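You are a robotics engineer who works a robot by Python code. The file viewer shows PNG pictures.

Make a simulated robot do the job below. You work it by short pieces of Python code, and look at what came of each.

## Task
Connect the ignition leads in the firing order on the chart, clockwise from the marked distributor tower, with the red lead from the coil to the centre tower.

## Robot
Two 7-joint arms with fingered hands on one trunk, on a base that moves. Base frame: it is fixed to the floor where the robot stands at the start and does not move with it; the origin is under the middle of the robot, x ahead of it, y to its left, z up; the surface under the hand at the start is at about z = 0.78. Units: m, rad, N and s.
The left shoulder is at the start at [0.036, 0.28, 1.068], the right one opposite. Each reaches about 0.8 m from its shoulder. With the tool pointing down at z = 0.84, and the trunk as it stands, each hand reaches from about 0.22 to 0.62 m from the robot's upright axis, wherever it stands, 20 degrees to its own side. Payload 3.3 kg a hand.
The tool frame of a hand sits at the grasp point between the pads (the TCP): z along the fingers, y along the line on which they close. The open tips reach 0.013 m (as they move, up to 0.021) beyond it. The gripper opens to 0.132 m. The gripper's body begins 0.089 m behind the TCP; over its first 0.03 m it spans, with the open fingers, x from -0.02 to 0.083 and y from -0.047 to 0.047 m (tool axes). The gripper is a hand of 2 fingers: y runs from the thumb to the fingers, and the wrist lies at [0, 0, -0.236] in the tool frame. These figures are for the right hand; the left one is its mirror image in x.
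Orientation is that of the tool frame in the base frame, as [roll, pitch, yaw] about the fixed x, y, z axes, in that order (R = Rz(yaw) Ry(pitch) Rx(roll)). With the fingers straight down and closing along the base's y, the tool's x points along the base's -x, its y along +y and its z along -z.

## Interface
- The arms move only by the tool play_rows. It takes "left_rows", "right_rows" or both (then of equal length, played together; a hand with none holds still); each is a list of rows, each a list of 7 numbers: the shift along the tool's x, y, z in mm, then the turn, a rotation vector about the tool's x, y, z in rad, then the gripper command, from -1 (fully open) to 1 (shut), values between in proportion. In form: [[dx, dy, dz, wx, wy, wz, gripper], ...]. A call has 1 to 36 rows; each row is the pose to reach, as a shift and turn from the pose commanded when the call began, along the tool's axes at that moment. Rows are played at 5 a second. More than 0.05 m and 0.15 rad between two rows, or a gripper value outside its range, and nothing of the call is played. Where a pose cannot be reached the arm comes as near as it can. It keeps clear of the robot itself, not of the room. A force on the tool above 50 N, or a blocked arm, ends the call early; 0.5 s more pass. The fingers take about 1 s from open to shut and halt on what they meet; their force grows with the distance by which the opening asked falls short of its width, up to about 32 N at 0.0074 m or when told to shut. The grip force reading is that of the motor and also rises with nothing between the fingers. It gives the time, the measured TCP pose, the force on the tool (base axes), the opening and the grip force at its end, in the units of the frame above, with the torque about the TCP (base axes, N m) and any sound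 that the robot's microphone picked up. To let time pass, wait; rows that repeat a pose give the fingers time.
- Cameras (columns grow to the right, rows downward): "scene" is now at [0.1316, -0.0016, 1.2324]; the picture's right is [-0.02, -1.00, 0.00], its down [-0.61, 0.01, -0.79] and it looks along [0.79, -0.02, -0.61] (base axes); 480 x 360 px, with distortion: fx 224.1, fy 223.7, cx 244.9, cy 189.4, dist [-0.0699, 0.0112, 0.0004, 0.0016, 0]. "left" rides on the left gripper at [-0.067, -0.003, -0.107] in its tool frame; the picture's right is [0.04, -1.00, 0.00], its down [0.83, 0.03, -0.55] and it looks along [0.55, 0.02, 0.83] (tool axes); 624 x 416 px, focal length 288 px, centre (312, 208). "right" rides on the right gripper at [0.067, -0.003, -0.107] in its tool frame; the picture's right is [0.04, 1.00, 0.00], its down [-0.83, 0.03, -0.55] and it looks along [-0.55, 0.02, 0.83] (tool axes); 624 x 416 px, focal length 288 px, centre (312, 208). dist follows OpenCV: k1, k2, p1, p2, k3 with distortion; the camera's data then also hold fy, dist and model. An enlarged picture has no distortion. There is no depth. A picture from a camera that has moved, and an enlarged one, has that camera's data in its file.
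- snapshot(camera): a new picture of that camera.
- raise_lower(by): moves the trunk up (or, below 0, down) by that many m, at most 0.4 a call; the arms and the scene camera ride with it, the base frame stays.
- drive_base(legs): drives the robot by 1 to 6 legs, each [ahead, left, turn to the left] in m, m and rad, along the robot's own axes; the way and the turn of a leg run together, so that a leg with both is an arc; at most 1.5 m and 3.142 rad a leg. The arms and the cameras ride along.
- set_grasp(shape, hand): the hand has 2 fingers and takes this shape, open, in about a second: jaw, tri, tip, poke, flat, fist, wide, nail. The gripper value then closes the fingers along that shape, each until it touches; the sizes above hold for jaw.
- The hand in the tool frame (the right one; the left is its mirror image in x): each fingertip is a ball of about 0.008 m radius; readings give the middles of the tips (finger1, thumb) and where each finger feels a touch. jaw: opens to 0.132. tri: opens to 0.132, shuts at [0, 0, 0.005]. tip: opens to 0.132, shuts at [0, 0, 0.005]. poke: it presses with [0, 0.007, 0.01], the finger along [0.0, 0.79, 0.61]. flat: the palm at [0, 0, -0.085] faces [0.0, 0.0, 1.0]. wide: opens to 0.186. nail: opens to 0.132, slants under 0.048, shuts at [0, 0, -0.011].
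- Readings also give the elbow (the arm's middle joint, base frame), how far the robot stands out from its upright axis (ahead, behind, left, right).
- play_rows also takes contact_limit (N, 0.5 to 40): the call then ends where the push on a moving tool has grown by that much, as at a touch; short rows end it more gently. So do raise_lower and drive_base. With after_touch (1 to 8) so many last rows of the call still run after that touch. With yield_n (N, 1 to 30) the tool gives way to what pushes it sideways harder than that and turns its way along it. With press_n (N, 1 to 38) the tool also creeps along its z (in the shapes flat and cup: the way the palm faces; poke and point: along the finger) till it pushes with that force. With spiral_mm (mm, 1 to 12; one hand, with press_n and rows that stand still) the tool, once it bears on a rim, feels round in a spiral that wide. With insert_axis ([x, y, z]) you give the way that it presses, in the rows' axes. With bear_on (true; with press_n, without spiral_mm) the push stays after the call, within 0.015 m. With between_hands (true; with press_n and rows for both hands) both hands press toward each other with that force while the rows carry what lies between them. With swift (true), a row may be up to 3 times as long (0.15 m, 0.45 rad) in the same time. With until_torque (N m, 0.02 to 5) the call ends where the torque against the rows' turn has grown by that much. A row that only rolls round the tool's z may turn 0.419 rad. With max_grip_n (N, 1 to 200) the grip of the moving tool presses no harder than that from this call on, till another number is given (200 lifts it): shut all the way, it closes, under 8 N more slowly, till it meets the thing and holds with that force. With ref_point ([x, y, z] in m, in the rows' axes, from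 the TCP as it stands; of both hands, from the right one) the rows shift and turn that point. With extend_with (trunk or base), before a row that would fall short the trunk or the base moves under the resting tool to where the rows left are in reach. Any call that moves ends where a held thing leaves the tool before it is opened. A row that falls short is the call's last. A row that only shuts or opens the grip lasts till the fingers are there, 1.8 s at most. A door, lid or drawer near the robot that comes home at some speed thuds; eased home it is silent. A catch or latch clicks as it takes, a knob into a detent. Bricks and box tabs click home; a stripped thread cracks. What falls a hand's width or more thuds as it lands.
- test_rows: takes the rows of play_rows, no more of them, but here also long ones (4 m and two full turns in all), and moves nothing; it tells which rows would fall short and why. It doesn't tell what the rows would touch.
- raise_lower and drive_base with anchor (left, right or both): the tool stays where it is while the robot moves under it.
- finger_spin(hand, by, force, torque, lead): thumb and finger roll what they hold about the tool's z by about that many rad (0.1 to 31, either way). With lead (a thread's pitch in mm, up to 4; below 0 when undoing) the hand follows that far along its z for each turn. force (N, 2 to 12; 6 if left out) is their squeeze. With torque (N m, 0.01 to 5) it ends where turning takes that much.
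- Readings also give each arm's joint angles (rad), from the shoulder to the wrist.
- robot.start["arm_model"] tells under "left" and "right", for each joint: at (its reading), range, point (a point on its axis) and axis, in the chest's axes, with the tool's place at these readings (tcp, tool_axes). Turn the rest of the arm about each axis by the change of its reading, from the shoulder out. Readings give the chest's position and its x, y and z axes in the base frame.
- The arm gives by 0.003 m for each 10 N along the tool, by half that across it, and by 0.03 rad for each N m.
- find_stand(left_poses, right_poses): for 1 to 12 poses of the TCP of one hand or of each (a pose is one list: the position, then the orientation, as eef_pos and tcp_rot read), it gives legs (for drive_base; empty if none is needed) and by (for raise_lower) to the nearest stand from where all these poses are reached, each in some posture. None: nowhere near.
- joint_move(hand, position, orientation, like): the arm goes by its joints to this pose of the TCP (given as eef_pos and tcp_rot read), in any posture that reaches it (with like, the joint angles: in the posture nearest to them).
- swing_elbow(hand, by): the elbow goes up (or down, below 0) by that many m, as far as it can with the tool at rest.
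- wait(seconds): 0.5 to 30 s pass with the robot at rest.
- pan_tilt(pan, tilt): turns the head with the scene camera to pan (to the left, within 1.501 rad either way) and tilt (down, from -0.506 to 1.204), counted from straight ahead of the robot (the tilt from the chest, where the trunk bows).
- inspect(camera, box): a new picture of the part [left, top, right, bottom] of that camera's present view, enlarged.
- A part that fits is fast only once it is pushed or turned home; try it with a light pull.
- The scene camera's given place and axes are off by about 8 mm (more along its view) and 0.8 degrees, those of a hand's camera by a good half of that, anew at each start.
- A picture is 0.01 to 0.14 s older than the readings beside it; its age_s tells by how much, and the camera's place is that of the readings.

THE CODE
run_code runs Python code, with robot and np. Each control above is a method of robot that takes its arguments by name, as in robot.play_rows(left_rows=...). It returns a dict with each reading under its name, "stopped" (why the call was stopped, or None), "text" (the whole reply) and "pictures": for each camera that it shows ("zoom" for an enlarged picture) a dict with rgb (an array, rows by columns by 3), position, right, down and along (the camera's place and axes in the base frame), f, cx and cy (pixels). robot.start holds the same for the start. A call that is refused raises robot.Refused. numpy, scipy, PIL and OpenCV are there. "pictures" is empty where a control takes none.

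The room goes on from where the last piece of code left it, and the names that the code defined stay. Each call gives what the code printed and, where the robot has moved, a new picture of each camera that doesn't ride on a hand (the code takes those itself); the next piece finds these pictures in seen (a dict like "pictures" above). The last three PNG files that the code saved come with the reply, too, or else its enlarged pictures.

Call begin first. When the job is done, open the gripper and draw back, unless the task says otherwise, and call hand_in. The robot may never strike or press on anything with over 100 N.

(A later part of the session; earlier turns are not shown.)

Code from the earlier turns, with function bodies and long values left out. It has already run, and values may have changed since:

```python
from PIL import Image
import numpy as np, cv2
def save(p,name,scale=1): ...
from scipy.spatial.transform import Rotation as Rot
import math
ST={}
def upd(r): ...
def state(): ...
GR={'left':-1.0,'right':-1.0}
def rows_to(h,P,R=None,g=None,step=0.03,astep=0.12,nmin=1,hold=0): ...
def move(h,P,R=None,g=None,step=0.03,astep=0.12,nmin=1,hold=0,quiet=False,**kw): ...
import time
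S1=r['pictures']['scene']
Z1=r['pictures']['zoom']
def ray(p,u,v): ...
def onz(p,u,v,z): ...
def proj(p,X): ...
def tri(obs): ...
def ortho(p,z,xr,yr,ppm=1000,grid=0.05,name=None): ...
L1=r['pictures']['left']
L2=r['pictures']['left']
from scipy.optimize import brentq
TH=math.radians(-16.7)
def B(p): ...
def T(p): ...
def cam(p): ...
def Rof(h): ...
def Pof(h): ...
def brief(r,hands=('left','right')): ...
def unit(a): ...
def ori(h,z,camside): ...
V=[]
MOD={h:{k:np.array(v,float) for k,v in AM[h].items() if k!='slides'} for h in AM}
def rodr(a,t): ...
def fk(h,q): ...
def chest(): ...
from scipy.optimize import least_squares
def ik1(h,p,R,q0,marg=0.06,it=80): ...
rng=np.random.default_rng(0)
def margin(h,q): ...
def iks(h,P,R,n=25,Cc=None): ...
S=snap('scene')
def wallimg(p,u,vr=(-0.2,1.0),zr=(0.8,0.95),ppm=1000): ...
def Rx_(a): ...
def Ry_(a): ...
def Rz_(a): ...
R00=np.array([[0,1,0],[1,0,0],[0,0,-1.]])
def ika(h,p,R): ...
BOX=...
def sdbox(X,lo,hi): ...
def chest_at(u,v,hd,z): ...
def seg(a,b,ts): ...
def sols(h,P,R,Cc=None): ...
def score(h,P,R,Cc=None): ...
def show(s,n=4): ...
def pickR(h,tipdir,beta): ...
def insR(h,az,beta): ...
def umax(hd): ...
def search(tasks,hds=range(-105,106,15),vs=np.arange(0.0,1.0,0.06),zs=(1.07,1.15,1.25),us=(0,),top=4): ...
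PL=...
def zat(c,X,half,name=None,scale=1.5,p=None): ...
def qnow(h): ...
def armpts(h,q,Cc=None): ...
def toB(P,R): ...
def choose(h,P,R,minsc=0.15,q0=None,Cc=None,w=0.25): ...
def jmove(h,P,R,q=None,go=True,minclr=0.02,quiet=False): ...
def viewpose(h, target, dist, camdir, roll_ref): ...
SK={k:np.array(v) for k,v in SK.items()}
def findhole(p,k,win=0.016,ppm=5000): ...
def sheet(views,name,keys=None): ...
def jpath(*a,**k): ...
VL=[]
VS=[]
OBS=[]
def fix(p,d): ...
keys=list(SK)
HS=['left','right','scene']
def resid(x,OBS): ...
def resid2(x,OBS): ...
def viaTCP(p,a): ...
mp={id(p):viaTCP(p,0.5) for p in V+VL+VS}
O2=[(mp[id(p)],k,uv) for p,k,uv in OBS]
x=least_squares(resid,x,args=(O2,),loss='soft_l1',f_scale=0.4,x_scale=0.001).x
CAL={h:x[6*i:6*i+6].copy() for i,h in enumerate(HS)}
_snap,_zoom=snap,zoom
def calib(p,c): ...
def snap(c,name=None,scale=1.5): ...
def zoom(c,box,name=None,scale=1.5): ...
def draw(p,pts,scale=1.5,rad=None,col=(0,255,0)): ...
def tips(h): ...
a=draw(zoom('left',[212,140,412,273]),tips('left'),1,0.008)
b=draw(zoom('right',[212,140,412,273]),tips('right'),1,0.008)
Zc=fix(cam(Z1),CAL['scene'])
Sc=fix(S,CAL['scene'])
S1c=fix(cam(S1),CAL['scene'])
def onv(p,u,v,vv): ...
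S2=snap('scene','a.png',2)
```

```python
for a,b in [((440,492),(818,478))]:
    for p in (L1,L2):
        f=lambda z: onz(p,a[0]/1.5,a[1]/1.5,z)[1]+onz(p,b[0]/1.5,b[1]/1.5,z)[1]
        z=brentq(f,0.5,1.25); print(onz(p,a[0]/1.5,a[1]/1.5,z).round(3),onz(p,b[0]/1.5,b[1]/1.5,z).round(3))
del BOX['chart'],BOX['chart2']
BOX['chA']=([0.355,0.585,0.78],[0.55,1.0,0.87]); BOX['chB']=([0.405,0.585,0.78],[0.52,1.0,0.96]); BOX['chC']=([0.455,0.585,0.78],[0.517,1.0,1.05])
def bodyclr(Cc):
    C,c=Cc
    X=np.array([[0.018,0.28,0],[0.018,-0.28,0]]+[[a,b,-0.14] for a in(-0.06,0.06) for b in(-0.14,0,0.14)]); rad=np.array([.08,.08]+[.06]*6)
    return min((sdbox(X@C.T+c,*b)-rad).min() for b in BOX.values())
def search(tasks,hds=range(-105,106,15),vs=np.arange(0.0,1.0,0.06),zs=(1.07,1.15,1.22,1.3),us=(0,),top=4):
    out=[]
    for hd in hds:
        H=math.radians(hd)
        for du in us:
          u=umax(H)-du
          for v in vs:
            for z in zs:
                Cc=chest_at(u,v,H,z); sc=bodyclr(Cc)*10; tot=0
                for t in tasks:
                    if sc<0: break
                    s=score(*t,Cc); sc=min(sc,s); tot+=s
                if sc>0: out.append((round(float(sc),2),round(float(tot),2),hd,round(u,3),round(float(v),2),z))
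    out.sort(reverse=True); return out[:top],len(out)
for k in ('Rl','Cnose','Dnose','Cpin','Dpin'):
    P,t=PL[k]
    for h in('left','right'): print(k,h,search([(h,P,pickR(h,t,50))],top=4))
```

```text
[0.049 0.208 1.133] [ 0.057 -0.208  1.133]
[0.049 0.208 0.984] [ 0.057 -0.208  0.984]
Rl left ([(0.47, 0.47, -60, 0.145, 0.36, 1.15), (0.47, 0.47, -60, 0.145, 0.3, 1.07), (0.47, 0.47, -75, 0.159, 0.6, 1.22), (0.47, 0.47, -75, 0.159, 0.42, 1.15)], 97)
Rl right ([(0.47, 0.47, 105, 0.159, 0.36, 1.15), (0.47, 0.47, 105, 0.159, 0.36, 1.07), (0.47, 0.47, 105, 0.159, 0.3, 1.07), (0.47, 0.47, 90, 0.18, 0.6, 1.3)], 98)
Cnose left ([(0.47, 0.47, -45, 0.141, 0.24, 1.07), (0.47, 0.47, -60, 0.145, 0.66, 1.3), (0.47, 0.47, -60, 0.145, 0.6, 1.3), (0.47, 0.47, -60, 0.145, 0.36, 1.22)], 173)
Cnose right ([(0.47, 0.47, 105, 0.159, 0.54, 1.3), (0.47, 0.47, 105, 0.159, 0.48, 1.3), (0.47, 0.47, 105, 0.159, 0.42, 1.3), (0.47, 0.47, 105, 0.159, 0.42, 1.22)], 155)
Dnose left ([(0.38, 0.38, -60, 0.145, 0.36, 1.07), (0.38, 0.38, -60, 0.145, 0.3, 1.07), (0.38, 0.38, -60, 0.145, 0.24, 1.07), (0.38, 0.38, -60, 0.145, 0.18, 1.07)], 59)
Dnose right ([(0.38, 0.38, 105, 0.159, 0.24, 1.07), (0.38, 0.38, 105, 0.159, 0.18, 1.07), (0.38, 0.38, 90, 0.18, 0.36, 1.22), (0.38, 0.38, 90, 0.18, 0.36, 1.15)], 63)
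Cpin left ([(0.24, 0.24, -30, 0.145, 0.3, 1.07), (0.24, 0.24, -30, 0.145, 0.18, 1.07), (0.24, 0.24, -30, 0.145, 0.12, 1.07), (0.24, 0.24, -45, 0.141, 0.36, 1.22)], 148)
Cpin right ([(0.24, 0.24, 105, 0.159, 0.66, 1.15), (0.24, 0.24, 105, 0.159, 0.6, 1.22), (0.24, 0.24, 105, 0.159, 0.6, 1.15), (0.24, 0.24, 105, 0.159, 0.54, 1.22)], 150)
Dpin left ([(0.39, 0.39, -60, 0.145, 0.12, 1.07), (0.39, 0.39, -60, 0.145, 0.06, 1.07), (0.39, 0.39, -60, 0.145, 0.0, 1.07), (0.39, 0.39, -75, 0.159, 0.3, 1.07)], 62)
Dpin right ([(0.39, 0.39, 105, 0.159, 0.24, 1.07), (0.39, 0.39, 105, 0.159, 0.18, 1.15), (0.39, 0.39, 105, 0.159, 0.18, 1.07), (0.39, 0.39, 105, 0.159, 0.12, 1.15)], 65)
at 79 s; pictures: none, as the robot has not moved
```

```python
def base():
    x_,y_,h_=ST['robot x, y, heading']; p=T([x_,y_,0]); return p[0],p[1],h_-TH
def goto(u,v,hd,**kw):
    u0,v0,h0=base(); H=math.radians(hd); legs=[]
    def leg(du,dv,h): return [float(du*math.cos(h)+dv*math.sin(h)),float(-du*math.sin(h)+dv*math.cos(h)),0.0]
    if abs(H-h0)>0.02:
        ub=min(u0,0.135,u)
        if math.hypot(ub-u0,v-v0)>0.004: legs.append(leg(ub-u0,v-v0,h0))
        legs.append([0.0,0.0,float(H-h0)])
        if abs(u-ub)>0.004: legs.append(leg(u-ub,0,H))
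    else: legs.append(leg(u-u0,v-v0,h0))
    r=upd(robot.drive_base(legs=legs,**kw)); b=base(); print('base',np.round([b[0],b[1],math.degrees(b[2])],3),'stopped',r['stopped']); return r
def height(z):
    r=upd(robot.raise_lower(by=float(z-ST['chest position'][2]))); print('chest',ST['chest position'][2],r['stopped']); return r
def look(X):
    C,c=chest(); d=C.T@(np.array(X)-c)-np.array([0.05,0,0.16])
    return upd(robot.pan_tilt(pan=float(np.clip(math.atan2(d[1],d[0]),-1.5,1.5)),tilt=float(np.clip(math.atan2(-d[2],math.hypot(d[0],d[1])),-0.5,1.2))))
r=move('left',Pof('left')+[0,0,0.05],quiet=True)
goto(0.145,0.36,-60); height(1.16); look([0.8,0.6,0.8])
Rp=pickR('left',[0,1,0],50)
show(sols('left',[0.86,0.80,0.79],Rp)); show(sols('left',[0.86,0.80,0.95],Rp))
q=jmove('left',[0.86,0.78,0.95],Rp,go=False); print(qnow('left'),Pof('left'))
```

```text
base [  0.145   0.358 -58.701] stopped None
chest 1.1607 None
    [1.12 0.84 2.08 0.81 0.66 0.51 0.76] elb [0.68 0.48 1.06] mg 0.46 clr 0.047 self 0.147
    [ 0.06  1.22  0.14  0.48 -1.07 -1.16 -1.88] elb [0.65 0.6  1.06] mg 0.13 clr 0.015 self 0.167
    [ 1.09  1.17 -2.48  0.48 -1.08  0.29 -0.92] elb [0.68 0.53 1.07] mg 0.08 clr 0.043 self 0.160
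    [ 1.38  0.93  2.51  0.94 -0.06  0.6   0.12] elb [0.69 0.48 1.1 ] mg 0.06 clr 0.047 self 0.152
    [1.73 0.75 1.7  1.24 0.55 0.55 0.28] elb [0.69 0.44 1.18] mg 0.86 clr 0.090 self 0.140
    [ 2.08  0.81  2.01  1.29 -0.16  0.6  -0.2 ] elb [0.68 0.46 1.23] mg 0.56 clr 0.090 self 0.144
    [-0.7   2.11 -0.75  1.13 -0.96  0.4  -0.76] elb [0.68 0.53 1.24] mg 0.45 clr 0.090 self 0.160
    [ 2.44  1.03  2.39  1.13 -0.96  0.4  -0.76] elb [0.68 0.53 1.24] mg 0.18 clr 0.090 self 0.160
jmove left [0.86 0.78 0.95] [-0.71  2.13 -0.68  1.15 -1.03  0.38 -0.76] {'clr': -0.068, 'sf': 0.138, 'oth': 0.511, 'dev': 0.242, 'sink': 0.186}
[ 2.016  0.927 -1.339  1.916 -1.461  0.356  2.644] [0.57129384 0.12493682 1.0789    ]
at 87 s; pictures: scene
```

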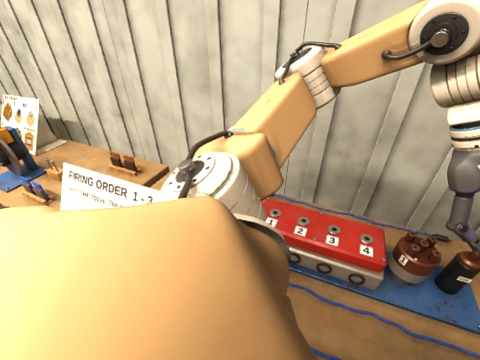

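```python
def fkb(h,Q):
    s=1 if h=='left' else -1; Q=np.atleast_2d(Q)
    F3=Ry_(-Q[:,0])@Rx_(s*Q[:,1])@Rz_(s*Q[:,2]); S_=np.array([0.018,s*0.28,-0.001])
    E=S_+F3@np.array([0.029,0,-0.291]); F4=F3@Ry_(-Q[:,3]); W5=E+F4@np.array([-0.028,0,-0.198])
    F5=F4@Rx_(s*Q[:,4]); W6=W5-0.071*F5[:,:,2]; R=F5@Ry_(-Q[:,5])@Rz_(s*Q[:,6])@R00
    return np.broadcast_to(S_,E.shape),E,W5,W6,W6+0.2365*R[:,:,2],R
RAD=np.array([.06,.06,.06,.055,.055,.055,.055,.05,.045,.042,.022,.015,.015,.01])
def ptsb(h,Q,Cc=None):
    C,c=Cc if Cc is not None else chest(); S_,E,W5,W6,P,R=fkb(h,Q); s=1 if h=='right' else -1; z=R[:,:,2];y=R[:,:,1]
    w=0.035+0.0125*(1-GR[h])
    X=np.concatenate([seg(S_,E,[.5,.75,1]),seg(E,W5,[.25,.5,.75,1]),np.stack([W6,P-0.18*z,P-0.125*z,P-0.107*z+s*0.065*R[:,:,0],P-0.04*z+w*y,P-0.04*z-w*y,P],1)],1)
    return X,X@C.T+c,P@C.T+c,C@R
def clrb(h,Q,Cc=None,extra=(),other=True):
    X,Xw,P,R=ptsb(h,Q,Cc)
    clr=np.min([(sdbox(Xw,*b)-RAD).min(1) for b in list(BOX.values())+list(extra)],0)
    sf=np.minimum((sdbox(X,[-0.11,-0.2,-0.24],[0.11,0.2,0.05])-RAD).min(1),(sdbox(X,[-0.1,-0.1,0],[0.12,0.1,0.26])-RAD).min(1))
    if other:
        o='left' if h=='right' else 'right'; Xo=ptsb(o,qnow(o),Cc)[1][0]
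        sf=np.minimum(sf,(np.linalg.norm(Xw[:,:,None]-Xo[None,None],axis=-1)-RAD[:,None]-RAD[None]).min((1,2))-0.02)
    return clr,sf,P
EXTRA=[]
def rrt(h,q1,minclr=0.05,tries=1500):
    q0=qnow(h); m=MOD[h]['range']; Cc=chest()
    c,s,_=clrb(h,np.array([q0,q1]),Cc,EXTRA); mc=min(minclr,c.min()-0.004); ms=min(0.025,s.min()-0.004)
    def free(a,b):
        n=int(np.abs(b-a).max()/0.06)+2; Q=a+(b-a)*np.linspace(0,1,n)[:,None]; c,s,_=clrb(h,Q,Cc,EXTRA)
        near=np.minimum(np.abs(Q-q0).max(1),np.abs(Q-q1).max(1))
        return (c>=np.minimum(minclr,mc+0.08*near)).all() and (s>=ms).all()
    if free(q0,q1): return [q0,q1]
    best=None
    for i in range(tries):
        t=rng.uniform(0.2,0.8); v=np.clip(q0+(q1-q0)*t+rng.normal(size=7)*rng.choice([0.3,0.6,1.0]),m[:,0]+0.15,m[:,1]-0.15); v[3]=max(v[3],0.5)
        L=np.linalg.norm(v-q0)+np.linalg.norm(v-q1)
        if best is not None and L>=best[0]: continue
        if free(q0,v) and free(v,q1): best=(L,v)
    return None if best is None else [q0,best[1],q1]
def split(h,path):
    out=[]
    def rec(a,b,d=0):
        pc=jpath(h,a,b,n=13)
        if (pc['dev']>0.06 or pc['sink']>0.02 or np.abs(b-a).max()>1.3) and d<4: m=(a+b)/2; rec(a,m,d+1); rec(m,b,d+1)
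        else: out.append(b)
    for a,b in zip(path[:-1],path[1:]): rec(a,b)
    return out
def runq(h,qs,final=None,tol=0.45,verbose=False):
    for i,q in enumerate(qs):
        _,_,_,P,R=armpts(h,q)
        if i==len(qs)-1 and final is not None: P,R=final
        p,o=toB(P,R)
        try: r=upd(robot.joint_move(hand=h,position=p,orientation=o,like=[float(x) for x in q]))
        except robot.Refused as e: print('refused at',i,len(qs),q.round(2),e); return False
        dq=np.abs(qnow(h)-q).max()
        if verbose: print(i,Pof(h).round(3),'dq %.2f'%dq,'F',T(r[h+'_wrist_force']).round(1),r[h+'_opening'])
        if r['stopped'] or dq>tol: print('halt at',i,len(qs),'dq',dq,q.round(2)); brief(r,(h,)); return False
    brief(r,(h,)); return True
def reach(h,P,R,q=None,minclr=0.05,go=True):
    if q is None: q=choose(h,P,R)[0]
    path=rrt(h,np.array(q),minclr)
    if path is None: print('no path'); return False
    qs=split(h,path)
    if not go:
        for a in qs: print(a.round(2),armpts(h,a)[3].round(2),[x.round(3) for x in clrb(h,a)[:2]])
        return qs
    return runq(h,qs,(np.array(P,float),R))
def nearq(h,P,R,like,Cc=None):
    s=sols(h,P,R,Cc); d=np.linalg.norm(s['q']-np.array(like),axis=1); return s['q'][d.argmin()]
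print(np.abs(fkb('left',qnow('left'))[4]-fk('left',qnow('left'))[0]).max(),np.abs(fkb('right',qnow('right'))[5]-fk('right',qnow('right'))[1]).max())
Ph=[0.86,0.78,0.95]
qg=nearq('left',Ph,Rp,[1.73,0.75,1.7,1.24,0.55,0.55,0.28]); t0=time.time(); qs=reach('left',Ph,Rp,qg,go=False); print(time.time()-t0)
```

```text
0.0009234939366281614 0.0017571657934824514
[ 1.95  0.87 -0.57  1.76 -0.96  0.41  2.05] [0.45 0.14 1.47] [array([0.138]), array([0.126])]
[ 1.91  0.84 -0.19  1.68 -0.71  0.43  1.76] [0.46 0.3  1.62] [array([0.137]), array([0.127])]
[ 1.88  0.81  0.19  1.6  -0.47  0.46  1.46] [0.52 0.53 1.68] [array([0.134]), array([0.127])]
[ 1.85  0.78  0.57  1.52 -0.22  0.49  1.17] [0.62 0.74 1.6 ] [array([0.131]), array([0.128])]
[1.81 0.75 0.96 1.44 0.03 0.51 0.87] [0.74 0.87 1.42] [array([0.127]), array([0.128])]
[1.78 0.73 1.34 1.36 0.28 0.54 0.58] [0.83 0.88 1.18] [array([0.115]), array([0.127])]
[1.74 0.7  1.72 1.28 0.53 0.56 0.28] [0.86 0.78 0.95] [array([0.086]), array([0.125])]
0.23003792762756348
at 87 s; pictures: none, as the robot has not moved
```

```python
upd(robot.pan_tilt(pan=1.0,tilt=-0.3))
```

```text
at 88 s; pictures: scene
```

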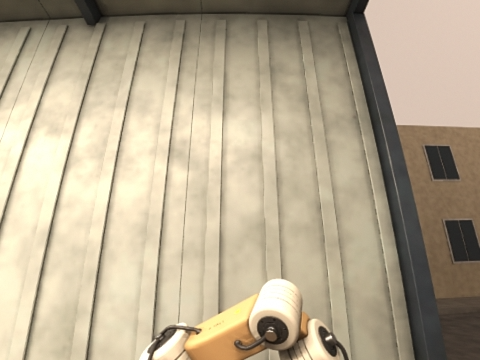

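```python
look([0.8,0.5,0.8])
ok=runq('left',qs,(np.array(Ph),Rp),verbose=True)
r=move('left',Pof('left'),g=0.3,hold=3,quiet=True); state()
p=snap('left','a.png')
```

```text
0 [0.454 0.136 1.469] dq 0.01 F [ 0.3 -1.   0.2] 0.0184
1 [0.457 0.303 1.623] dq 0.02 F [ 0.2 -0.3 -0.2] 0.0184
2 [0.519 0.527 1.677] dq 0.02 F [-0.1  0.7  1.3] 0.0184
3 [0.622 0.736 1.601] dq 0.01 F [-0.6 -0.4 -0.7] 0.0184
4 [0.74  0.869 1.416] dq 0.03 F [-0.  -0.3 -1.1] 0.0184
5 [0.827 0.883 1.176] dq 0.02 F [-0.2  0.9  0. ] 0.0184
6 [0.859 0.78  0.949] dq 0.01 F [-0.2 -0.7 -0.7] 0.0184
t=99.9 stopped=None
 left P [0.8587 0.7799 0.9493] z [ 0.001  0.766 -0.643] y [-1.     0.003  0.003] F [-0.2 -0.7 -0.7] T [-0.01  0.02  0.01] open 0.0184 gf 0.0
    q [1.745, 0.696, 1.721, 1.295, 0.522, 0.555, 0.267] elb [0.69 0.42 1.18]
at 102 s; pictures: scene, a.png
```

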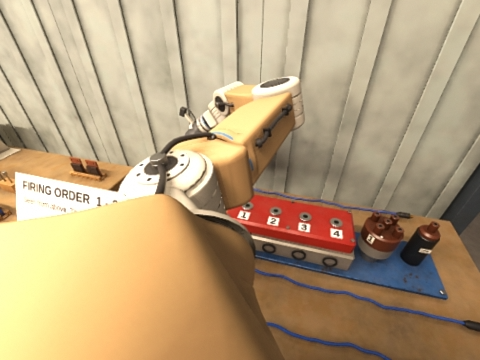

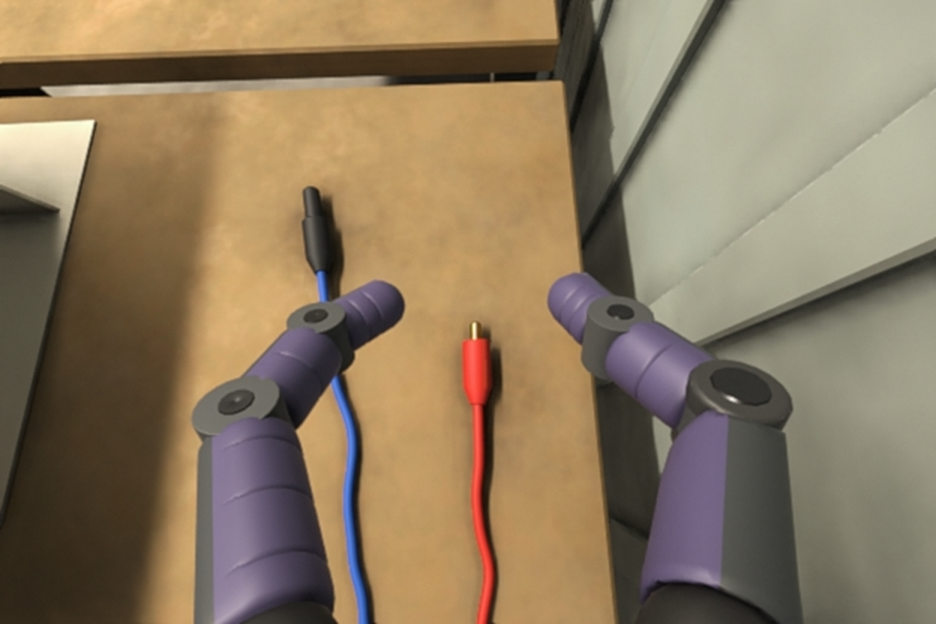

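```python
pA=zat('left',[0.86,0.80,0.79],90)
r=move('left',[0.86,0.80,0.84],Rp,step=0.02,hold=2); state()
pB=zat('left',[0.86,0.80,0.79],140)
a=ortho(pA,0.790,(0.835,0.885),(0.75,0.87),ppm=8000,grid=0.01); b=ortho(pB,0.790,(0.835,0.885),(0.75,0.87),ppm=8000,grid=0.01)
Image.fromarray(np.vstack([a,b])).save('b.png')
```

```text
t=103.5 stopped=None
 left P [0.8617 0.8011 0.8405] z [-0.002  0.766 -0.643] y [-1.    -0.001  0.001] F [-1.  -0.2  0.3] T [ 0.01  0.   -0.03] open 0.0444 gf 0.0
    q [1.426, 0.833, 2.07, 1.061, 0.41, 0.536, 0.407] elb [0.69 0.46 1.11]
  >> left joints allow a turn about the tool's z of: [6.283, -3.142]
at 104 s; pictures: scene, b.png
```

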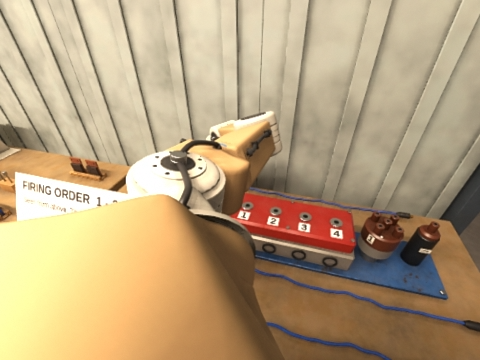

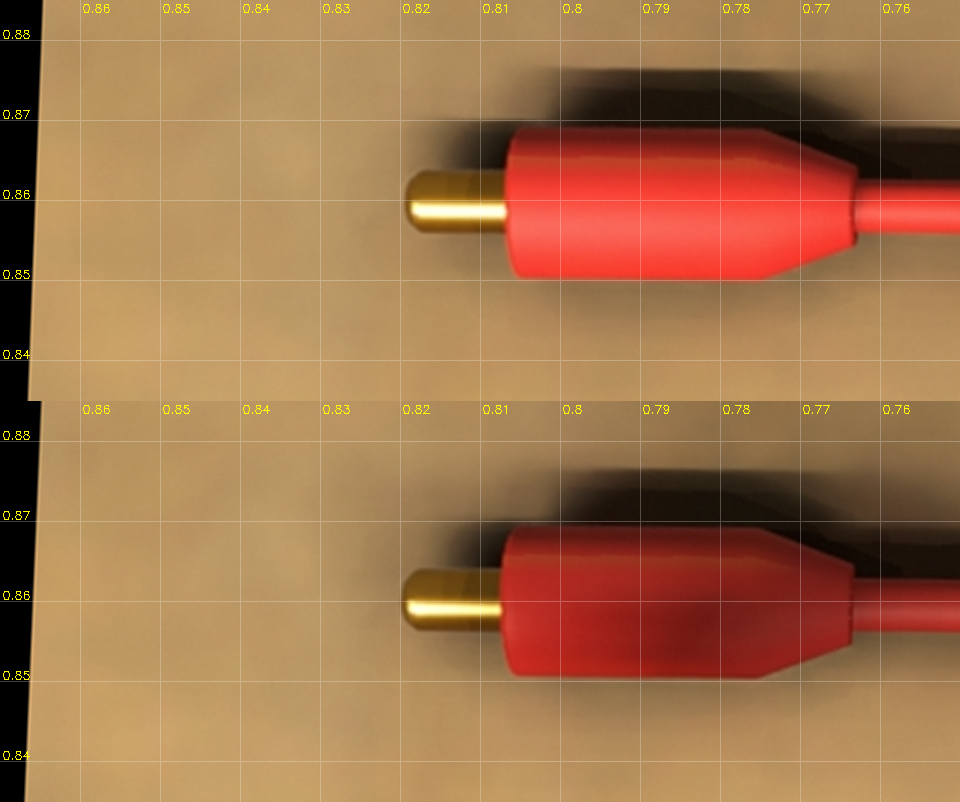

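```python
MOUNT={}
for h,vs in(('left',VL),('right',V)):
    ts=[];Ms=[]
    for p in vs:
        q=fix(viaTCP(p,1.0),CAL[h]); ts.append(p['R'].T@(q['position']-p['P'])); Ms.append(p['R'].T@np.stack([q['right'],q['down'],q['along']],1))
    MOUNT[h]=(np.mean(ts,0),Rot.from_matrix(np.array(Ms)).mean().as_matrix())
def calib(p,c):
    p['h']=c
    if c=='scene': return fix(p,CAL[c])
    q=dict(p); t,M=MOUNT[c]; q['position']=p['P']+p['R']@t; q['right'],q['down'],q['along']=(p['R']@M).T
    q['tips']=np.array(ST[c+'_fingertips']); q['abs']=fix(viaTCP(p,0.5),CAL[c])['position']-q['position']; return q
PROF={'pin':[[(-0.0425,0.005),(-0.031,0.0095),(0,0.0095)],[(0,0.004),(0.0115,0.004),(0.013,0.0033),(0.014,0.002)]],
      'nose':[[(-0.0425,0.005),(-0.031,0.0095),(0,0.0095)],[(0,0.0065),(0.026,0.0065),(0.027,0.0058)]]}
def frame_of(a):
    a=unit(a); e=np.eye(3)[np.abs(a).argmin()]; b=unit(np.cross(a,e)); return a,b,np.cross(a,b)
def outline(p,F,a,kind,ds=0.0012):
    a,b,c=frame_of(a); th=np.linspace(0,2*np.pi,72,endpoint=False); hulls=[];out=[]
    for prof in PROF[kind]:
        L=np.concatenate([np.c_[np.full(72,s),r*np.cos(th),r*np.sin(th)] for s,r in prof]); X=F+L@np.array([a,b,c]); uv=proj(p,X)
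        idx=cv2.convexHull(uv.astype(np.float32),returnPoints=False)[:,0]; hulls.append((uv[idx].astype(np.float32),L[idx]))
    pxm=p['f']/((F-p['position'])@p['along'])
    facing=(p['position']-F)@a>0
    for n,(uv,L) in enumerate(hulls):
        cen=uv.mean(0); acc=0
        for i in range(len(uv)):
            j=(i+1)%len(uv); e=uv[j]-uv[i]; l=np.linalg.norm(e)
            if l<1e-6: continue
            nn=np.array([e[1],-e[0]])/l
            if nn@(uv[i]-cen)<0: nn=-nn
            while acc<l:
                t=acc/l; acc+=ds*pxm; q=uv[i]+e*t; Lq=L[i]+(L[j]-L[i])*t
                inside=cv2.pointPolygonTest(hulls[1-n][0],(float(q[0]),float(q[1])),False)>=0
                if inside and (n==0)==facing: continue
                if n==1 and Lq[0]<0.0008: continue
                if n==0 and Lq[0]<-0.0415: continue
                out.append(np.r_[q,nn,Lq])
            acc-=l
    return np.array(out),pxm
def fingerballs(p):
    if 'tips' not in p: return []
    bs=[]
    for t in p['tips']:
        sg=np.sign(t[1])
        for k,r in((0,0.0095),(0.3,0.0095),(0.6,0.011),(1,0.014),(1.5,0.013),(2,0.015)):
            bs.append((p['P']+p['R']@(t+k*np.array([0,sg*0.013,-0.017])),r))
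    return bs
def fitplug(views,F,a,kind,flat=None,balls=None,ranges=(0.004,0.003,0.002,0.0012,0.0008,0.0008),prior=None):
    F=np.array(F,float); a=unit(a)
    ims=[cv2.GaussianBlur(np.sqrt(np.asarray(p['rgb'],np.float32)+4),(0,0),1.0) for p in views]
    for rg in ranges:
        data=[]
        for p,im in zip(views,ims):
            o,pxm=outline(p,F,a,kind); keep=np.ones(len(o),bool); H,W=im.shape[:2]
            for X,r in (balls if balls is not None else fingerballs(p)):
                d=(X-p['position'])@p['along']
                if d>0.01: keep&=np.linalg.norm(o[:,:2]-proj(p,X),axis=1)>r*p['f']/d
            keep&=(o[:,0]>3)&(o[:,0]<W-3)&(o[:,1]>3)&(o[:,1]<H-3); o=o[keep]
            if len(o)==0: continue
            ts=np.linspace(-1,1,41)*max(rg*pxm,2.5); U=o[:,None,:2]+ts[None,:,None]*o[:,None,2:4]
            prof=cv2.remap(im,(U[...,0]-0.5).astype(np.float32),(U[...,1]-0.5).astype(np.float32),cv2.INTER_LINEAR,borderMode=cv2.BORDER_REPLICATE)
            g=np.linalg.norm(np.gradient(prof,axis=1),axis=-1)/(ts[1]-ts[0]); gw=g*np.exp(-0.7*(ts/ts[-1])**2)
            k=gw.argmax(1); gm=g[np.arange(len(k)),k]; w=np.clip(gm/0.5,0,1)*(k>0)*(k<40)
            data.append((p,o,o[:,:2]+ts[k][:,None]*o[:,2:4],w,pxm))
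        a0,b,c=frame_of(a); M0=np.array([a0,b,c]); F0=F.copy()
        def pose(x):
            Rr=Rot.from_rotvec((b*x[3]+c*x[4])/25).as_matrix(); return F0+x[:3]/1000,M0@Rr.T
        def res(x):
            Fx,M=pose(x); r=[w*((proj(p,Fx+o[:,4:]@M)-e)*o[:,2:4]).sum(1)/pxm*1000 for p,o,e,w,pxm in data]
            r.append(x*0.05)
            if flat is not None: r+=[np.linspace(-1,1,60)*0+(Fx[2]-flat)*1000,np.zeros(60)+M[0,2]*25]
            if prior is not None: r.append(prior(Fx,M[0]))
            return np.concatenate(r)
        s=least_squares(res,np.zeros(5),loss='soft_l1',f_scale=0.15); F,M=pose(s.x); a=M[0]
    n=sum(len(d[1]) for d in data); rr=np.abs(s.fun[:n])
    return F,a,round(float((rr<0.3).mean()),2)
def overlay(p,F,a,kind,half=0.045,size=420,marks=()):
    o,pxm=outline(p,F,a,kind,0.002); c=proj(p,F-0.008*unit(a)); s=size/(2*half*pxm)
    A=np.array([[s,0,size/2-s*c[0]+0.5*s-0.5],[0,s,size/2-s*c[1]+0.5*s-0.5]])
    im=cv2.warpAffine((255*(np.asarray(p['rgb'],np.float32)/255)**0.75).astype(np.uint8),A,(size,size),flags=cv2.INTER_CUBIC)
    for q in o: cv2.circle(im,tuple(int(round(v)) for v in (q[:2]-c)*s+size/2-0.5),1,(0,255,0),-1)
    for X in marks: cv2.drawMarker(im,tuple(int(round(v)) for v in (proj(p,X)-c)*s+size/2-0.5),(0,255,255),cv2.MARKER_CROSS,12,1)
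    return im
def showfit(views,F,a,kind,name='f.png',**k): Image.fromarray(np.hstack([overlay(p,F,a,kind,**k) for p in views])).save(name)
pB=zat('left',[0.86,0.80,0.79],140)
t0=time.time(); F,a,qq=fitplug([pB],[0.861,0.804,0.7895],[0.05,1,0],'pin',flat=0.7895); print(F.round(4),a.round(3),qq,time.time()-t0)
F2,a2,qq=fitplug([pB],F,a,'pin'); print(F2.round(4),a2.round(3),qq)
showfit([pB],F,a,'pin')
```

```text
[0.8609 0.8057 0.7895] [0.014 1.    0.   ] 0.98 0.17091655731201172
[0.8609 0.8061 0.7878] [ 0.014  1.    -0.   ] 0.99
at 104 s; pictures: f.png
```

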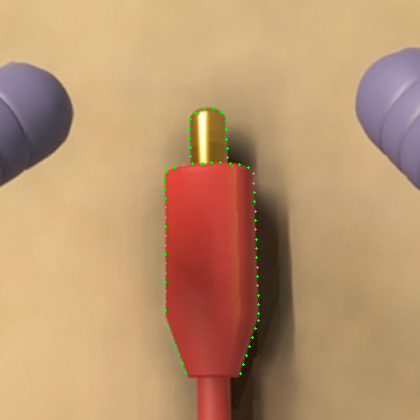

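```python
TIPC=np.array([0,-0.0007,0.005])
def tipmid(h): return Pof(h)+Rof(h)@np.mean(ST[h+'_fingertips'],0)
Rg=pickR('left',a,50); G=F-0.019*a
r=move('left',G-Rg@TIPC+[0,0,0.008],Rg,step=0.015,hold=2); print(tipmid('left').round(4),G.round(4))
r=move('left',Pof('left')+[0,0,-0.013],step=0.0015,contact_limit=2.5); print(tipmid('left').round(4)); print(r['text'][-600:])
```

```text
t=105.1 stopped=None
 left P [0.859  0.7821 0.8003] z [ 0.003  0.768 -0.641] y [-1.     0.007  0.004] F [0.7 0.  0.6] T [-0.03 -0.01 -0.03] open 0.0444 gf 0.1
    q [1.312, 0.798, 2.19, 1.002, 0.37, 0.553, 0.473] elb [0.69 0.45 1.09]
  >> left joints allow a turn about the tool's z of: [4.712, -2.967]
[0.8592 0.7861 0.7974] [0.8606 0.7867 0.7895]
t=106.9 stopped=stopped in row 7 (left hand): the force on the tool changed by as much as was asked; the commanded pose now lies on the row's line, as far along as the tool got
 left P [0.8603 0.7821 0.7932] z [ 0.007  0.769 -0.639] y [-1.     0.01   0.001] F [-0.  -0.2  1.1] T [-0.01 -0.06 -0.05] open 0.0455 gf 0.1
    q [1.288, 0.801, 2.213, 0.984, 0.363, 0.555, 0.485] elb [0.68 0.46 1.08]
  >> left_touch: [-, [0.0047, -0.0347, 0.0137]]
  >> left joints allow a turn about the tool's z of: [6.283, -2.967]
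  >> stopped in row 7 (left hand): the force on the tool changed by as much as was asked; the commanded pose now lies on the row's line, as far along as the tool got
[0.8606 0.7861 0.7903]
 -0.328, 2.332, -0.775, 0.255, 2.719]
right_elbow: [-0.2953, 0.1298, 1.213]
left joints allow a turn about the tool's z of: [6.283, -2.967]
trunk travel left (down, up): [-0.439, 0.322]
robot x, y, heading: [0.2417, 0.3012, -1.316]
stands out: [0.401, 0.294, 0.871, 0.638]
chest position: [0.2475, 0.2945, 1.1591]
chest axes: [[0.2544, -0.9664, -0.0379], [0.9671, 0.2546, -0.0003], [0.0099, -0.0366, 0.9993]]
head pan, tilt: [1.299, 0.665]
stopped in row 7 (left hand): the force on the tool changed by as much as was asked; the commanded pose now lies on the row's line, as far along as the tool got
at 107 s; pictures: scene
```

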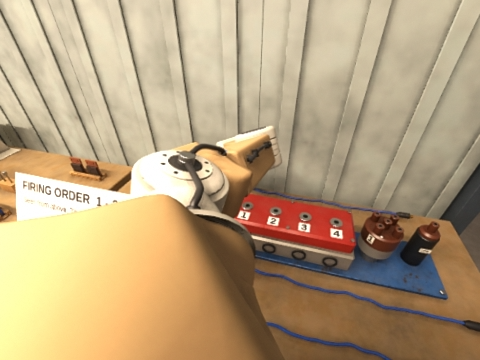

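```python
def grip(h,gs,**kw):
    GR[h]=gs[-1]; return upd(robot.play_rows(**{h+'_rows':[[0,0,0,0,0,0,float(g)] for g in gs]},**kw))
def shift(h,d,step=0.02,hold=1,quiet=False,**kw): return move(h,Pof(h)+np.array(d,float),step=step,hold=hold,quiet=quiet,**kw)
def inhand(h,F,a):
    R=Rof(h); f=R.T@(F-Pof(h)); aa=R.T@a; tm=np.mean(ST[h+'_fingertips'],0); s=(tm-f)@aa
    print('in hand: F',(f*1000).round(1),'axis',aa.round(3),'beta %.1f'%math.degrees(math.atan2(aa[2],abs(aa[0]))),'tips at s=%.1f off'%(s*1000),((tm-f-s*aa)*1000).round(1)); return f,aa
shift('left',[0,0,0.0008],quiet=True)
r=grip('left',[0.45,0.55,0.62,0.68,0.75,1,1,1]); brief(r,('left',)); print(r['left_fingertips'])
r=shift('left',[0,0,0.03],step=0.008); state(); print(r['left_fingertips'])
p=zat('left',Pof('left'),170)
Fh,ah,qq=fitplug([p],F+[0,0,0.03],a,'pin'); print(qq); HF,HA=inhand('left',Fh,ah); showfit([p],Fh,ah,'pin')
```

```text
t=109.7 stopped=None
 left P [0.8581 0.7816 0.7945] z [ 0.003  0.768 -0.641] y [-1.     0.006  0.004] F [-0.1  0.7  0.3] T [-0.    0.01 -0.01] open 0.0199 gf 31.5
    q [1.292, 0.799, 2.21, 0.991, 0.365, 0.552, 0.482] elb [0.69 0.45 1.08]
  >> left_touch: [[0.0005, 0.0085, 0.003], [0.0004, -0.0102, 0.0034]]
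  >> left joints allow a turn about the tool's z of: [6.283, -2.967]
[[-0.0002, 0.0128, 0.0024], [0.0011, -0.0147, 0.0031]]
t=110.9 stopped=None
 left P [0.8593 0.7806 0.823 ] z [ 0.005  0.766 -0.643] y [-1.     0.009  0.002] F [ 0.   0.3 -0.4] T [ 0.02 -0.    0.01] open 0.0199 gf 32.0
    q [1.396, 0.773, 2.103, 1.089, 0.398, 0.525, 0.442] elb [0.69 0.44 1.1 ]
  >> left_touch: [[-0.0005, 0.0078, 0.0025], [-0.0002, -0.0099, 0.0026]]
  >> left joints allow a turn about the tool's z of: [6.283, -3.142]
[[-0.0002, 0.0128, 0.0024], [0.0011, -0.0147, 0.0031]]
0.99
in hand: F [-11.2  -1.   22.8] axis [-0.665 -0.002  0.747] beta 48.3 tips at s=-22.7 off [-3.5  0.1 -3.1]
at 111 s; pictures: scene, f.png
```

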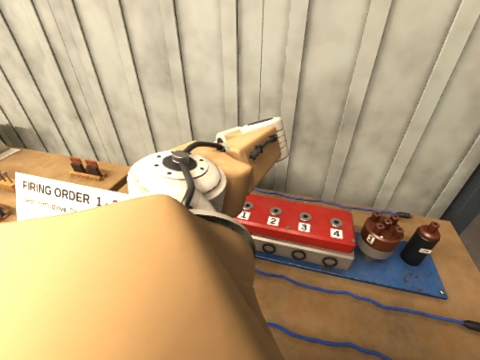

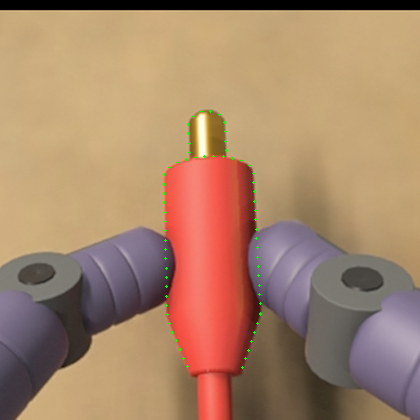

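```python
from scipy.spatial.transform import Slerp
def interp(wps,dp=0.025,da=0.1):
    out=[wps[0]]
    for (P0,R0),(P1,R1) in zip(wps[:-1],wps[1:]):
        P0=np.array(P0,float);P1=np.array(P1,float); w=Rot.from_matrix(R0.T@R1).as_rotvec()
        n=max(1,int(np.ceil(np.linalg.norm(P1-P0)/dp)),int(np.ceil(np.linalg.norm(w)/da)))
        out+=[(P0+(P1-P0)*i/n,R0@Rot.from_rotvec(w*i/n).as_matrix()) for i in range(1,n+1)]
    return out
def dp(h,poses,Cc=None,q0='now',rep=2,jump=0.45,verbose=True):
    if isinstance(q0,str): q0=qnow(h)
    L=[]
    for i,(P,R) in enumerate(poses):
        s=sols(h,P,R,Cc)
        if s is None or s['sc'][0]<0.02:
            if verbose: print('no solution at',i,len(poses),np.round(P,3))
            return None
        m=s['sc']>0.02; L+=[(i,s['q'][m],s['sc'][m])]*rep
    pen=lambda sc:0.3*np.maximum(0,0.35-sc)**2
    cost=pen(L[0][2])+(0 if q0 is None else 5*((L[0][1]-q0)**2).sum(1)+1e3*(np.abs(L[0][1]-q0).max(1)>0.5)); back=[]
    for (i0,Q0,_),(i1,Q1,sc) in zip(L[:-1],L[1:]):
        D=Q1[:,None]-Q0[None]; c=cost[None]+(D**2).sum(-1)+1e3*(np.abs(D).max(-1)>jump); j=c.argmin(1); cost=c[np.arange(len(j)),j]+pen(sc); back.append(j)
        if cost.min()>=1e3:
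            if verbose: print('break at',i1,len(poses),np.round(poses[i1][0],3))
            return None
    j=cost.argmin(); idx=[j]
    for b in back[::-1]: j=b[j]; idx.append(j)
    idx=idx[::-1]
    return dict(q=np.array([l[1][j] for l,j in zip(L,idx)]),sc=np.array([l[2][j] for l,j in zip(L,idx)]),pose=[poses[l[0]] for l in L],cost=cost.min())
def thin(h,pl,Cc=None,dev=0.025,ang=0.2,maxq=0.8):
    Q=pl['q']; keep=[]; i=0; q0=qnow(h)
    FK=fkb(h,Q); 
    while i<len(Q)-1:
        j=i+1
        while j<len(Q)-1:
            k=j+1; t=np.linspace(0,1,9)[:,None]; f=fkb(h,Q[i]+(Q[k]-Q[i])*t)
            dP=np.linalg.norm(f[4][:,None]-FK[4][None,i:k+1],axis=-1); dR=np.linalg.norm(f[5][:,None]-FK[5][None,i:k+1],axis=(-1,-2))/1.414
            if np.abs(Q[k]-Q[i]).max()>maxq or np.maximum(dP/dev,dR/ang).min(1).max()>1: break
            j=k
        keep.append(j); i=j
    return keep
def runplan(h,pl,verbose=False,fmax=6,keep=None):
    keep=keep or thin(h,pl); o0=ST[h+'_opening']
    for n,j in enumerate(keep):
        P,R=pl['pose'][j]; q=pl['q'][j]; p,o=toB(P,R)
        try: r=upd(robot.joint_move(hand=h,position=p,orientation=o,like=[float(x) for x in q]))
        except robot.Refused as e: print('refused at',n,len(keep),q.round(2),e); return False
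        dq=np.abs(qnow(h)-q).max(); Fv=T(r[h+'_wrist_force'])
        if verbose: print(n,Pof(h).round(3),'dq %.2f'%dq,'F',Fv.round(1),r[h+'_opening'])
        if r['stopped'] or dq>0.5 or np.linalg.norm(Fv)>fmax or abs(r[h+'_opening']-o0)>0.004: print('halt at',n,len(keep),'dq',dq,q.round(2)); brief(r,(h,)); return False
    brief(r,(h,)); return True
def summ(h,pl):
    if pl is None: return
    print('cost %.2f minsc %.2f endsc %.2f'%(pl['cost'],pl['sc'].min(),pl['sc'][-1]),'q0',pl['q'][0].round(2),'qend',pl['q'][-1].round(2),'segs',len(thin(h,pl)))
u0,v0,h0=base()
Ri=insR('left',-90,48)
for zc in (1.16,1.25,1.35):
    Cc=chest_at(u0,v0,h0,zc)
    for mid in ([0.82,0.55,1.15],[0.75,0.55,1.15]):
        wps=[(Pof('left')+[0,0,zc-1.16],Rof('left')),(mid,pickR('left',[0,1,0],25)),([0.78,0.42,1.27],pickR('left',[0,1,0],0)),([0.72,0.1,1.27],Ri)]
        print(zc,mid); pl=dp('left',interp(wps),Cc); summ('left',pl)
```

```text
1.16 [0.82, 0.55, 1.15]
no solution at 35 40 [0.737 0.191 1.27 ]
1.16 [0.75, 0.55, 1.15]
no solution at 35 40 [0.737 0.191 1.27 ]
1.25 [0.82, 0.55, 1.15]
cost 0.93 minsc 0.11 endsc 0.20 q0 [1.37 0.79 2.12 1.04 0.38 0.56 0.44] qend [2.64 0.1  2.36 1.36 1.22 0.49 1.4 ] segs 5
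1.25 [0.75, 0.55, 1.15]
cost 1.14 minsc 0.10 endsc 0.20 q0 [1.37 0.79 2.12 1.04 0.38 0.56 0.44] qend [2.64 0.1  2.36 1.36 1.22 0.49 1.4 ] segs 5
1.35 [0.82, 0.55, 1.15]
cost 0.61 minsc 0.11 endsc 0.11 q0 [1.36 0.79 2.12 1.04 0.38 0.57 0.44] qend [2.53 0.12 2.45 1.63 1.01 0.3  1.08] segs 4
1.35 [0.75, 0.55, 1.15]
cost 0.76 minsc 0.11 endsc 0.11 q0 [1.36 0.79 2.12 1.04 0.38 0.57 0.44] qend [2.53 0.12 2.45 1.63 1.01 0.3  1.08] segs 5
at 111 s; pictures: none, as the robot has not moved
```

```python
print('leg foot',onz(S1c,295,343,0.0).round(3),onz(S1c,134,262,0.0).round(3))
LEGS=[np.array([0.36,-0.125]),np.array([0.36,0.985])]
def baseclr(u,v,H):
    return min(float(sdbox((Rz_(H).T@np.r_[L-[u,v],0]),[-0.3,-0.25,-1],[0.21,0.25,1]))-0.035 for L in LEGS)
def search(tasks,hds=range(-105,106,15),vs=np.arange(0.0,1.0,0.06),zs=(1.15,1.22,1.3),us=(0,),top=4):
    out=[]
    for hd in hds:
        H=math.radians(hd)
        for du in us:
          u=umax(H)-du
          for v in vs:
            if baseclr(u,v,H)<0.025: continue
            for z in zs:
                Cc=chest_at(u,v,H,z); sc=bodyclr(Cc)*10; tot=0
                for t in tasks:
                    if sc<0: break
                    s=score(*t,Cc); sc=min(sc,s); tot+=s
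                if sc>0: out.append((round(float(sc),2),round(float(tot),2),hd,round(u,3),round(float(v),2),z))
    out.sort(reverse=True); return out[:top],len(out)
Pc=SK['coil']+[0,0,0.026]
print(search([('left',Pc,Ri),('left',Pc+[0,0,0.1],Ri)],hds=(-45,-30,-15,0),vs=np.arange(-0.1,0.25,0.05),us=(0,0.05),top=8))
for st in [(0.11,0.05,-15,1.22),(0.14,0.1,-30,1.22)]:
    Cc=chest_at(st[0],st[1],math.radians(st[2]),st[3]); print(st,baseclr(st[0],st[1],math.radians(st[2]))); show(sols('left',Pc,Ri,Cc))
```

```text
leg foot [ 0.352 -0.158  0.   ] [0.336 1.023 0.   ]
([(0.75, 1.5, -30, 0.145, 0.15, 1.3), (0.72, 1.47, -45, 0.141, 0.2, 1.3), (0.72, 1.47, -45, 0.141, 0.1, 1.3), (0.72, 1.47, -45, 0.091, 0.2, 1.3), (0.71, 1.46, -45, 0.141, 0.15, 1.3), (0.7, 1.45, -30, 0.145, 0.1, 1.3), (0.7, 1.45, -45, 0.091, 0.15, 1.3), (0.7, 1.44, -30, 0.145, 0.05, 1.3)], 63)
(0.11, 0.05, -15, 1.22) 0.041774789465208156
    [ 1.67  0.25 -2.2   0.73 -0.35  0.86 -0.2 ] elb [0.5  0.29 1.22] mg 0.37 clr 0.075 self 0.065
    [ 1.17 -0.16  0.77  0.62 -0.61 -1.6  -2.52] elb [0.46 0.22 1.12] mg 0.24 clr 0.075 self 0.029
    [ 1.3  -0.24  0.7   0.53  0.72 -1.54  2.6 ] elb [0.46 0.19 1.16] mg 0.16 clr 0.075 self 0.021
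(0.14, 0.1, -30, 1.22) 0.0580255888325765
    [ 1.63  0.77 -1.79  1.4  -0.68  0.32 -0.28] elb [0.59 0.38 1.22] mg 0.77 clr 0.075 self 0.123
    [ 1.26  0.71 -1.04  1.27 -1.17  0.07 -0.6 ] elb [0.58 0.36 1.15] mg 0.30 clr 0.075 self 0.116
    [ 1.88 -0.08  2.39  1.21  1.33 -0.08  1.  ] elb [0.55 0.19 1.28] mg 0.14 clr 0.075 self 0.042
    [ 0.91 -0.35  0.78  1.45 -0.12 -1.94 -2.92] elb [0.46 0.15 1.06] mg 0.06 clr 0.075 self -0.004
at 111 s; pictures: none, as the robot has not moved
```

```python
r=height(1.46); brief(r,('left',))
def route(h,goal,ok,q0=None,Cc=None,iters=2500,nvia=2,minclr=0.04):
    q0=qnow(h) if q0 is None else q0; m=MOD[h]['range']; Cc=Cc or chest()
    def ev(via):
        pts=[q0,*via,goal]; Q=np.concatenate([a+(b-a)*np.linspace(0,1,12)[:,None] for a,b in zip(pts[:-1],pts[1:])])
        c,s,P=clrb(h,Q,Cc,EXTRA); R=Cc[0]@fkb(h,Q)[5]
        viol=np.maximum(0,minclr-c)*10+np.maximum(0,0.04-s)*10+ok(P,R)
        rot=np.linalg.norm(np.diff(R,axis=0),axis=(1,2)).sum()/1.414; L=np.linalg.norm(np.diff(P,axis=0),axis=1).sum()
        return 10*viol.max()+10*viol.mean()+0.1*sum(np.linalg.norm(b-a) for a,b in zip(pts[:-1],pts[1:]))+0.3*rot+1.0*L,viol.max(),rot,L
    lo=m[:,0]+0.15;hi=m[:,1]-0.15;lo[3]=0.5
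    pop=[]
    for i in range(iters//3):
        via=np.clip(np.array([q0+(goal-q0)*(k+1)/(nvia+1) for k in range(nvia)])+rng.normal(size=7)*rng.choice([0.2,0.6,1.2])+rng.normal(size=(nvia,7))*0.3,lo,hi); pop.append((ev(via),via))
    pop.sort(key=lambda a:a[0][0]); best=None
    for e,via in pop[:3]:
        for i in range(iters//3):
            v2=np.clip(via+rng.normal(size=via.shape)*rng.choice([0.03,0.1,0.3])*(rng.random(via.shape)<0.4),lo,hi); e2=ev(v2)
            if e2[0]<e[0]: e,via=e2,v2
        if best is None or e[0]<best[0][0]: best=(e,via)
    print('route cost %.2f viol %.3f rot %.2f len %.2f'%best[0]); return [q0,*best[1],goal]
def showq(h,qs,HA=None):
    for q in qs:
        _,_,_,P,R=armpts(h,q); print(q.round(2),P.round(2),'z',R[:,2].round(2),'' if HA is None else 'axis %s'%(R@HA).round(2),[float(x[0].round(3)) for x in clrb(h,q)[:2]])
Rg_=insR('left',-118,48); Pg=[0.62,0.04,1.27]
qg=nearq('left',Pg,Rg_,[1.8,0.77,-1.79,1.5,-0.68,0.32,-0.28])
P0=Pof('left')
def ok(P,R):
    zmin=np.minimum(1.25,P0[2]-0.01+0.8*np.linalg.norm((P-P0)[:,:2],axis=1))
    return np.maximum(0,zmin-P[:,2])*5+np.maximum(0,(R@HA)[:,2]-0.2)+np.maximum(0,P[:,0]-0.88)*5+np.maximum(0,R[:,2,2]+0.2)
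t0=time.time(); path=route('left',qg,ok,nvia=3,iters=4500); qs=split('left',path); showq('left',qs,HA); print(time.time()-t0)
p=snap('left','a.png',1)
```

```text
chest 1.458 None
t=116.1 stopped=None
 left P [0.8582 0.7811 1.1249] z [ 0.004  0.768 -0.64 ] y [-1.     0.008  0.004] F [-0.8 -1.9 -0.4] T [0.04 0.   0.  ] open 0.0199 gf 31.9
    q [1.286, 0.754, 2.014, 1.035, 0.562, 0.515, 0.585] elb [0.68 0.45 1.39]
  >> left_touch: [[0.0001, 0.0076, 0.003], [0.0003, -0.0098, 0.0031]]
route cost 3.82 viol 0.000 rot 5.25 len 1.60
[ 1.84  0.72  2.05  1.17 -0.28  1.22  0.75] [0.77 0.75 1.28] z [-0.46  0.74 -0.48] axis [-0.82  0.57  0.11] [0.067, 0.126]
[ 1.72  0.56  1.47  1.46 -0.78  1.78  0.76] [0.61 0.68 1.49] z [-0.88  0.4  -0.27] axis [-0.93 -0.31 -0.18] [0.13, 0.111]
[ 1.71  0.82  0.62  1.67 -1.04  1.6   0.34] [0.46 0.6  1.67] z [-0.97  0.13 -0.2 ] axis [-0.72 -0.44 -0.54] [0.243, 0.132]
[ 1.7   1.09 -0.23  1.89 -1.3   1.43 -0.09] [0.42 0.37 1.62] z [-0.92 -0.17 -0.35] axis [-0.44 -0.27 -0.86] [0.254, 0.114]
[ 1.76  0.99 -1.01  1.71 -1.06  0.91 -0.14] [0.47 0.13 1.53] z [-0.8  -0.47 -0.37] axis [-0.4  -0.22 -0.89] [0.256, 0.135]
[ 1.81  0.88 -1.79  1.54 -0.82  0.38 -0.2 ] [0.62 0.04 1.27] z [-0.31 -0.59 -0.74] axis [ 0.   -0.01 -1.  ] [0.255, 0.124]
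32.05675745010376
at 120 s; pictures: scene, a.png
```

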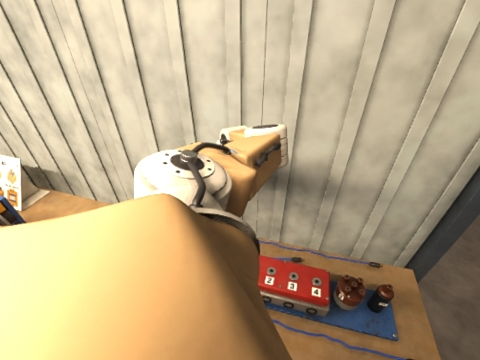

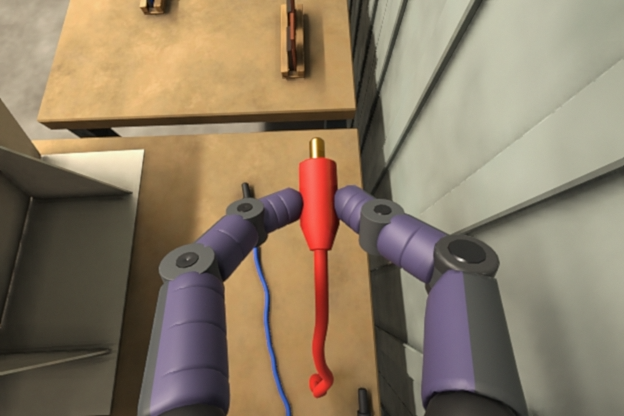

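```python
out=[]
for az in (-60,-90,-120):
  R=insR('left',az,48)
  for hd in (-30,-45,-60,-75,-90):
    H=math.radians(hd)
    for du in (0,0.05):
      u=umax(H)-du
      for v in np.arange(0,0.45,0.05):
        if baseclr(u,v,H)<0.025: continue
        for z in (1.15,1.25,1.35):
            Cc=chest_at(u,v,H,z); s=sols('left',Pc,R,Cc)
            if s is None: continue
            m=(s['q'][:,2]>1.2)&(s['q'][:,0]>1.0)
            if m.any(): i=np.argmax(m); out.append((round(float(s['sc'][i]),2),az,hd,round(u,3),round(float(v),2),z,s['q'][i].round(2).tolist()))
out.sort(reverse=True)
for az in (-60,-90,-120):
    for o in [o for o in out if o[1]==az][:4]: print(o)
```

```text
(0.45, -60, -90, 0.13, 0.35, 1.35, [1.42, 0.16, 2.12, 1.88, 1.0, -1.03, 1.72])
(0.44, -60, -90, 0.13, 0.4, 1.35, [1.45, 0.06, 2.13, 1.77, 0.74, -0.91, 2.04])
(0.44, -60, -90, 0.13, 0.4, 1.25, [1.91, 0.18, 2.13, 1.99, 0.9, -0.67, 1.56])
(0.42, -60, -75, 0.109, 0.3, 1.15, [2.27, 0.02, 2.06, 2.1, 1.0, -0.37, 1.32])
(0.45, -90, -75, 0.109, 0.4, 1.35, [1.09, 0.05, 1.43, 1.06, 1.0, -1.17, 2.2])
(0.42, -90, -90, 0.13, 0.35, 1.25, [2.3, 0.79, 2.14, 1.87, 1.03, -0.17, 0.52])
(0.41, -90, -75, 0.109, 0.1, 1.35, [2.41, 1.31, 2.16, 1.71, 0.89, 0.11, -0.04])
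(0.4, -90, -90, 0.18, 0.4, 1.15, [2.48, 0.38, 2.03, 2.06, 1.07, -0.12, 0.76])
(0.46, -120, -75, 0.159, 0.15, 1.25, [2.5, 0.95, 2.1, 1.78, 0.97, 0.49, -0.12])
(0.44, -120, -90, 0.18, 0.3, 1.25, [2.52, 0.96, 2.04, 1.8, 1.0, 0.32, 0.04])
(0.4, -120, -75, 0.109, 0.15, 1.25, [2.47, 1.05, 2.17, 1.49, 1.01, 0.63, 0.04])
(0.38, -120, -90, 0.18, 0.2, 1.35, [2.59, 1.35, 1.9, 1.68, 0.93, 0.34, -0.28])
at 120 s; pictures: none, as the robot has not moved
```

```python
Ri=insR('left',-100,48)
wps=[(Pof('left'),Rof('left')),([0.83,0.70,1.2],pickR('left',[0,1,0],35)),([0.78,0.55,1.26],pickR('left',[0,1,0],0)),([0.729,0.394,1.27],insR('left',-84,48))]
pl=dp('left',interp(wps)); summ('left',pl)
for zc in (1.25,1.3,1.35):
    Cc=chest_at(0.15,0.13,math.radians(-75),zc)
    pl2=dp('left',interp([([0.72,0.0,zc-0.19],Ri),(Pc,Ri)]),Cc,q0=pl['q'][-1]); summ('left',pl2)
print(baseclr(0.15,0.13,math.radians(-75)))
```

```text
cost 0.54 minsc 0.09 endsc 0.17 q0 [1.29 0.75 1.99 1.04 0.59 0.51 0.6 ] qend [2.79 0.62 1.78 2.1  1.03 0.39 0.12] segs 3
cost 0.50 minsc 0.08 endsc 0.31 q0 [2.78 0.63 1.75 2.09 1.07 0.39 0.12] qend [ 2.43  0.91  1.94  1.99  1.16  0.17 -0.04] segs 1
cost 0.54 minsc 0.08 endsc 0.27 q0 [2.79 0.63 1.76 2.09 1.04 0.39 0.12] qend [ 2.14  1.    2.16  1.87  1.2   0.07 -0.04] segs 1
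cost 0.64 minsc 0.08 endsc 0.13 q0 [2.79 0.63 1.76 2.09 1.04 0.39 0.12] qend [ 1.9   1.1   2.43  1.74  1.15  0.03 -0.04] segs 2
0.05566308517524174
at 120 s; pictures: none, as the robot has not moved
```

```python
ok=runplan('left',pl,verbose=True)
look([0.75,0.35,1.0]); upd(robot.wait(seconds=2))
p=snap('left','a.png',1)
```

```text
0 [0.822 0.679 1.208] dq 0.04 F [ 1.1  0.4 -0.2] 0.0199
1 [0.761 0.491 1.264] dq 0.04 F [ 0.4 -0.7 -0.6] 0.0199
2 [0.73  0.393 1.27 ] dq 0.02 F [ 0.5  0.  -0.3] 0.0199
t=128.6 stopped=None
 left P [0.7298 0.393  1.2705] z [ 0.072 -0.664 -0.744] y [-0.994 -0.109  0.   ] F [ 0.5  0.  -0.3] T [ 0.06 -0.02 -0.01] open 0.0199 gf 32.1
    q [2.779, 0.63, 1.772, 2.101, 1.044, 0.379, 0.108] elb [0.6  0.52 1.66]
  >> left_touch: [[-0.0002, 0.0078, 0.0034], [-0.0002, -0.0101, 0.0036]]
at 133 s; pictures: scene, a.png
```

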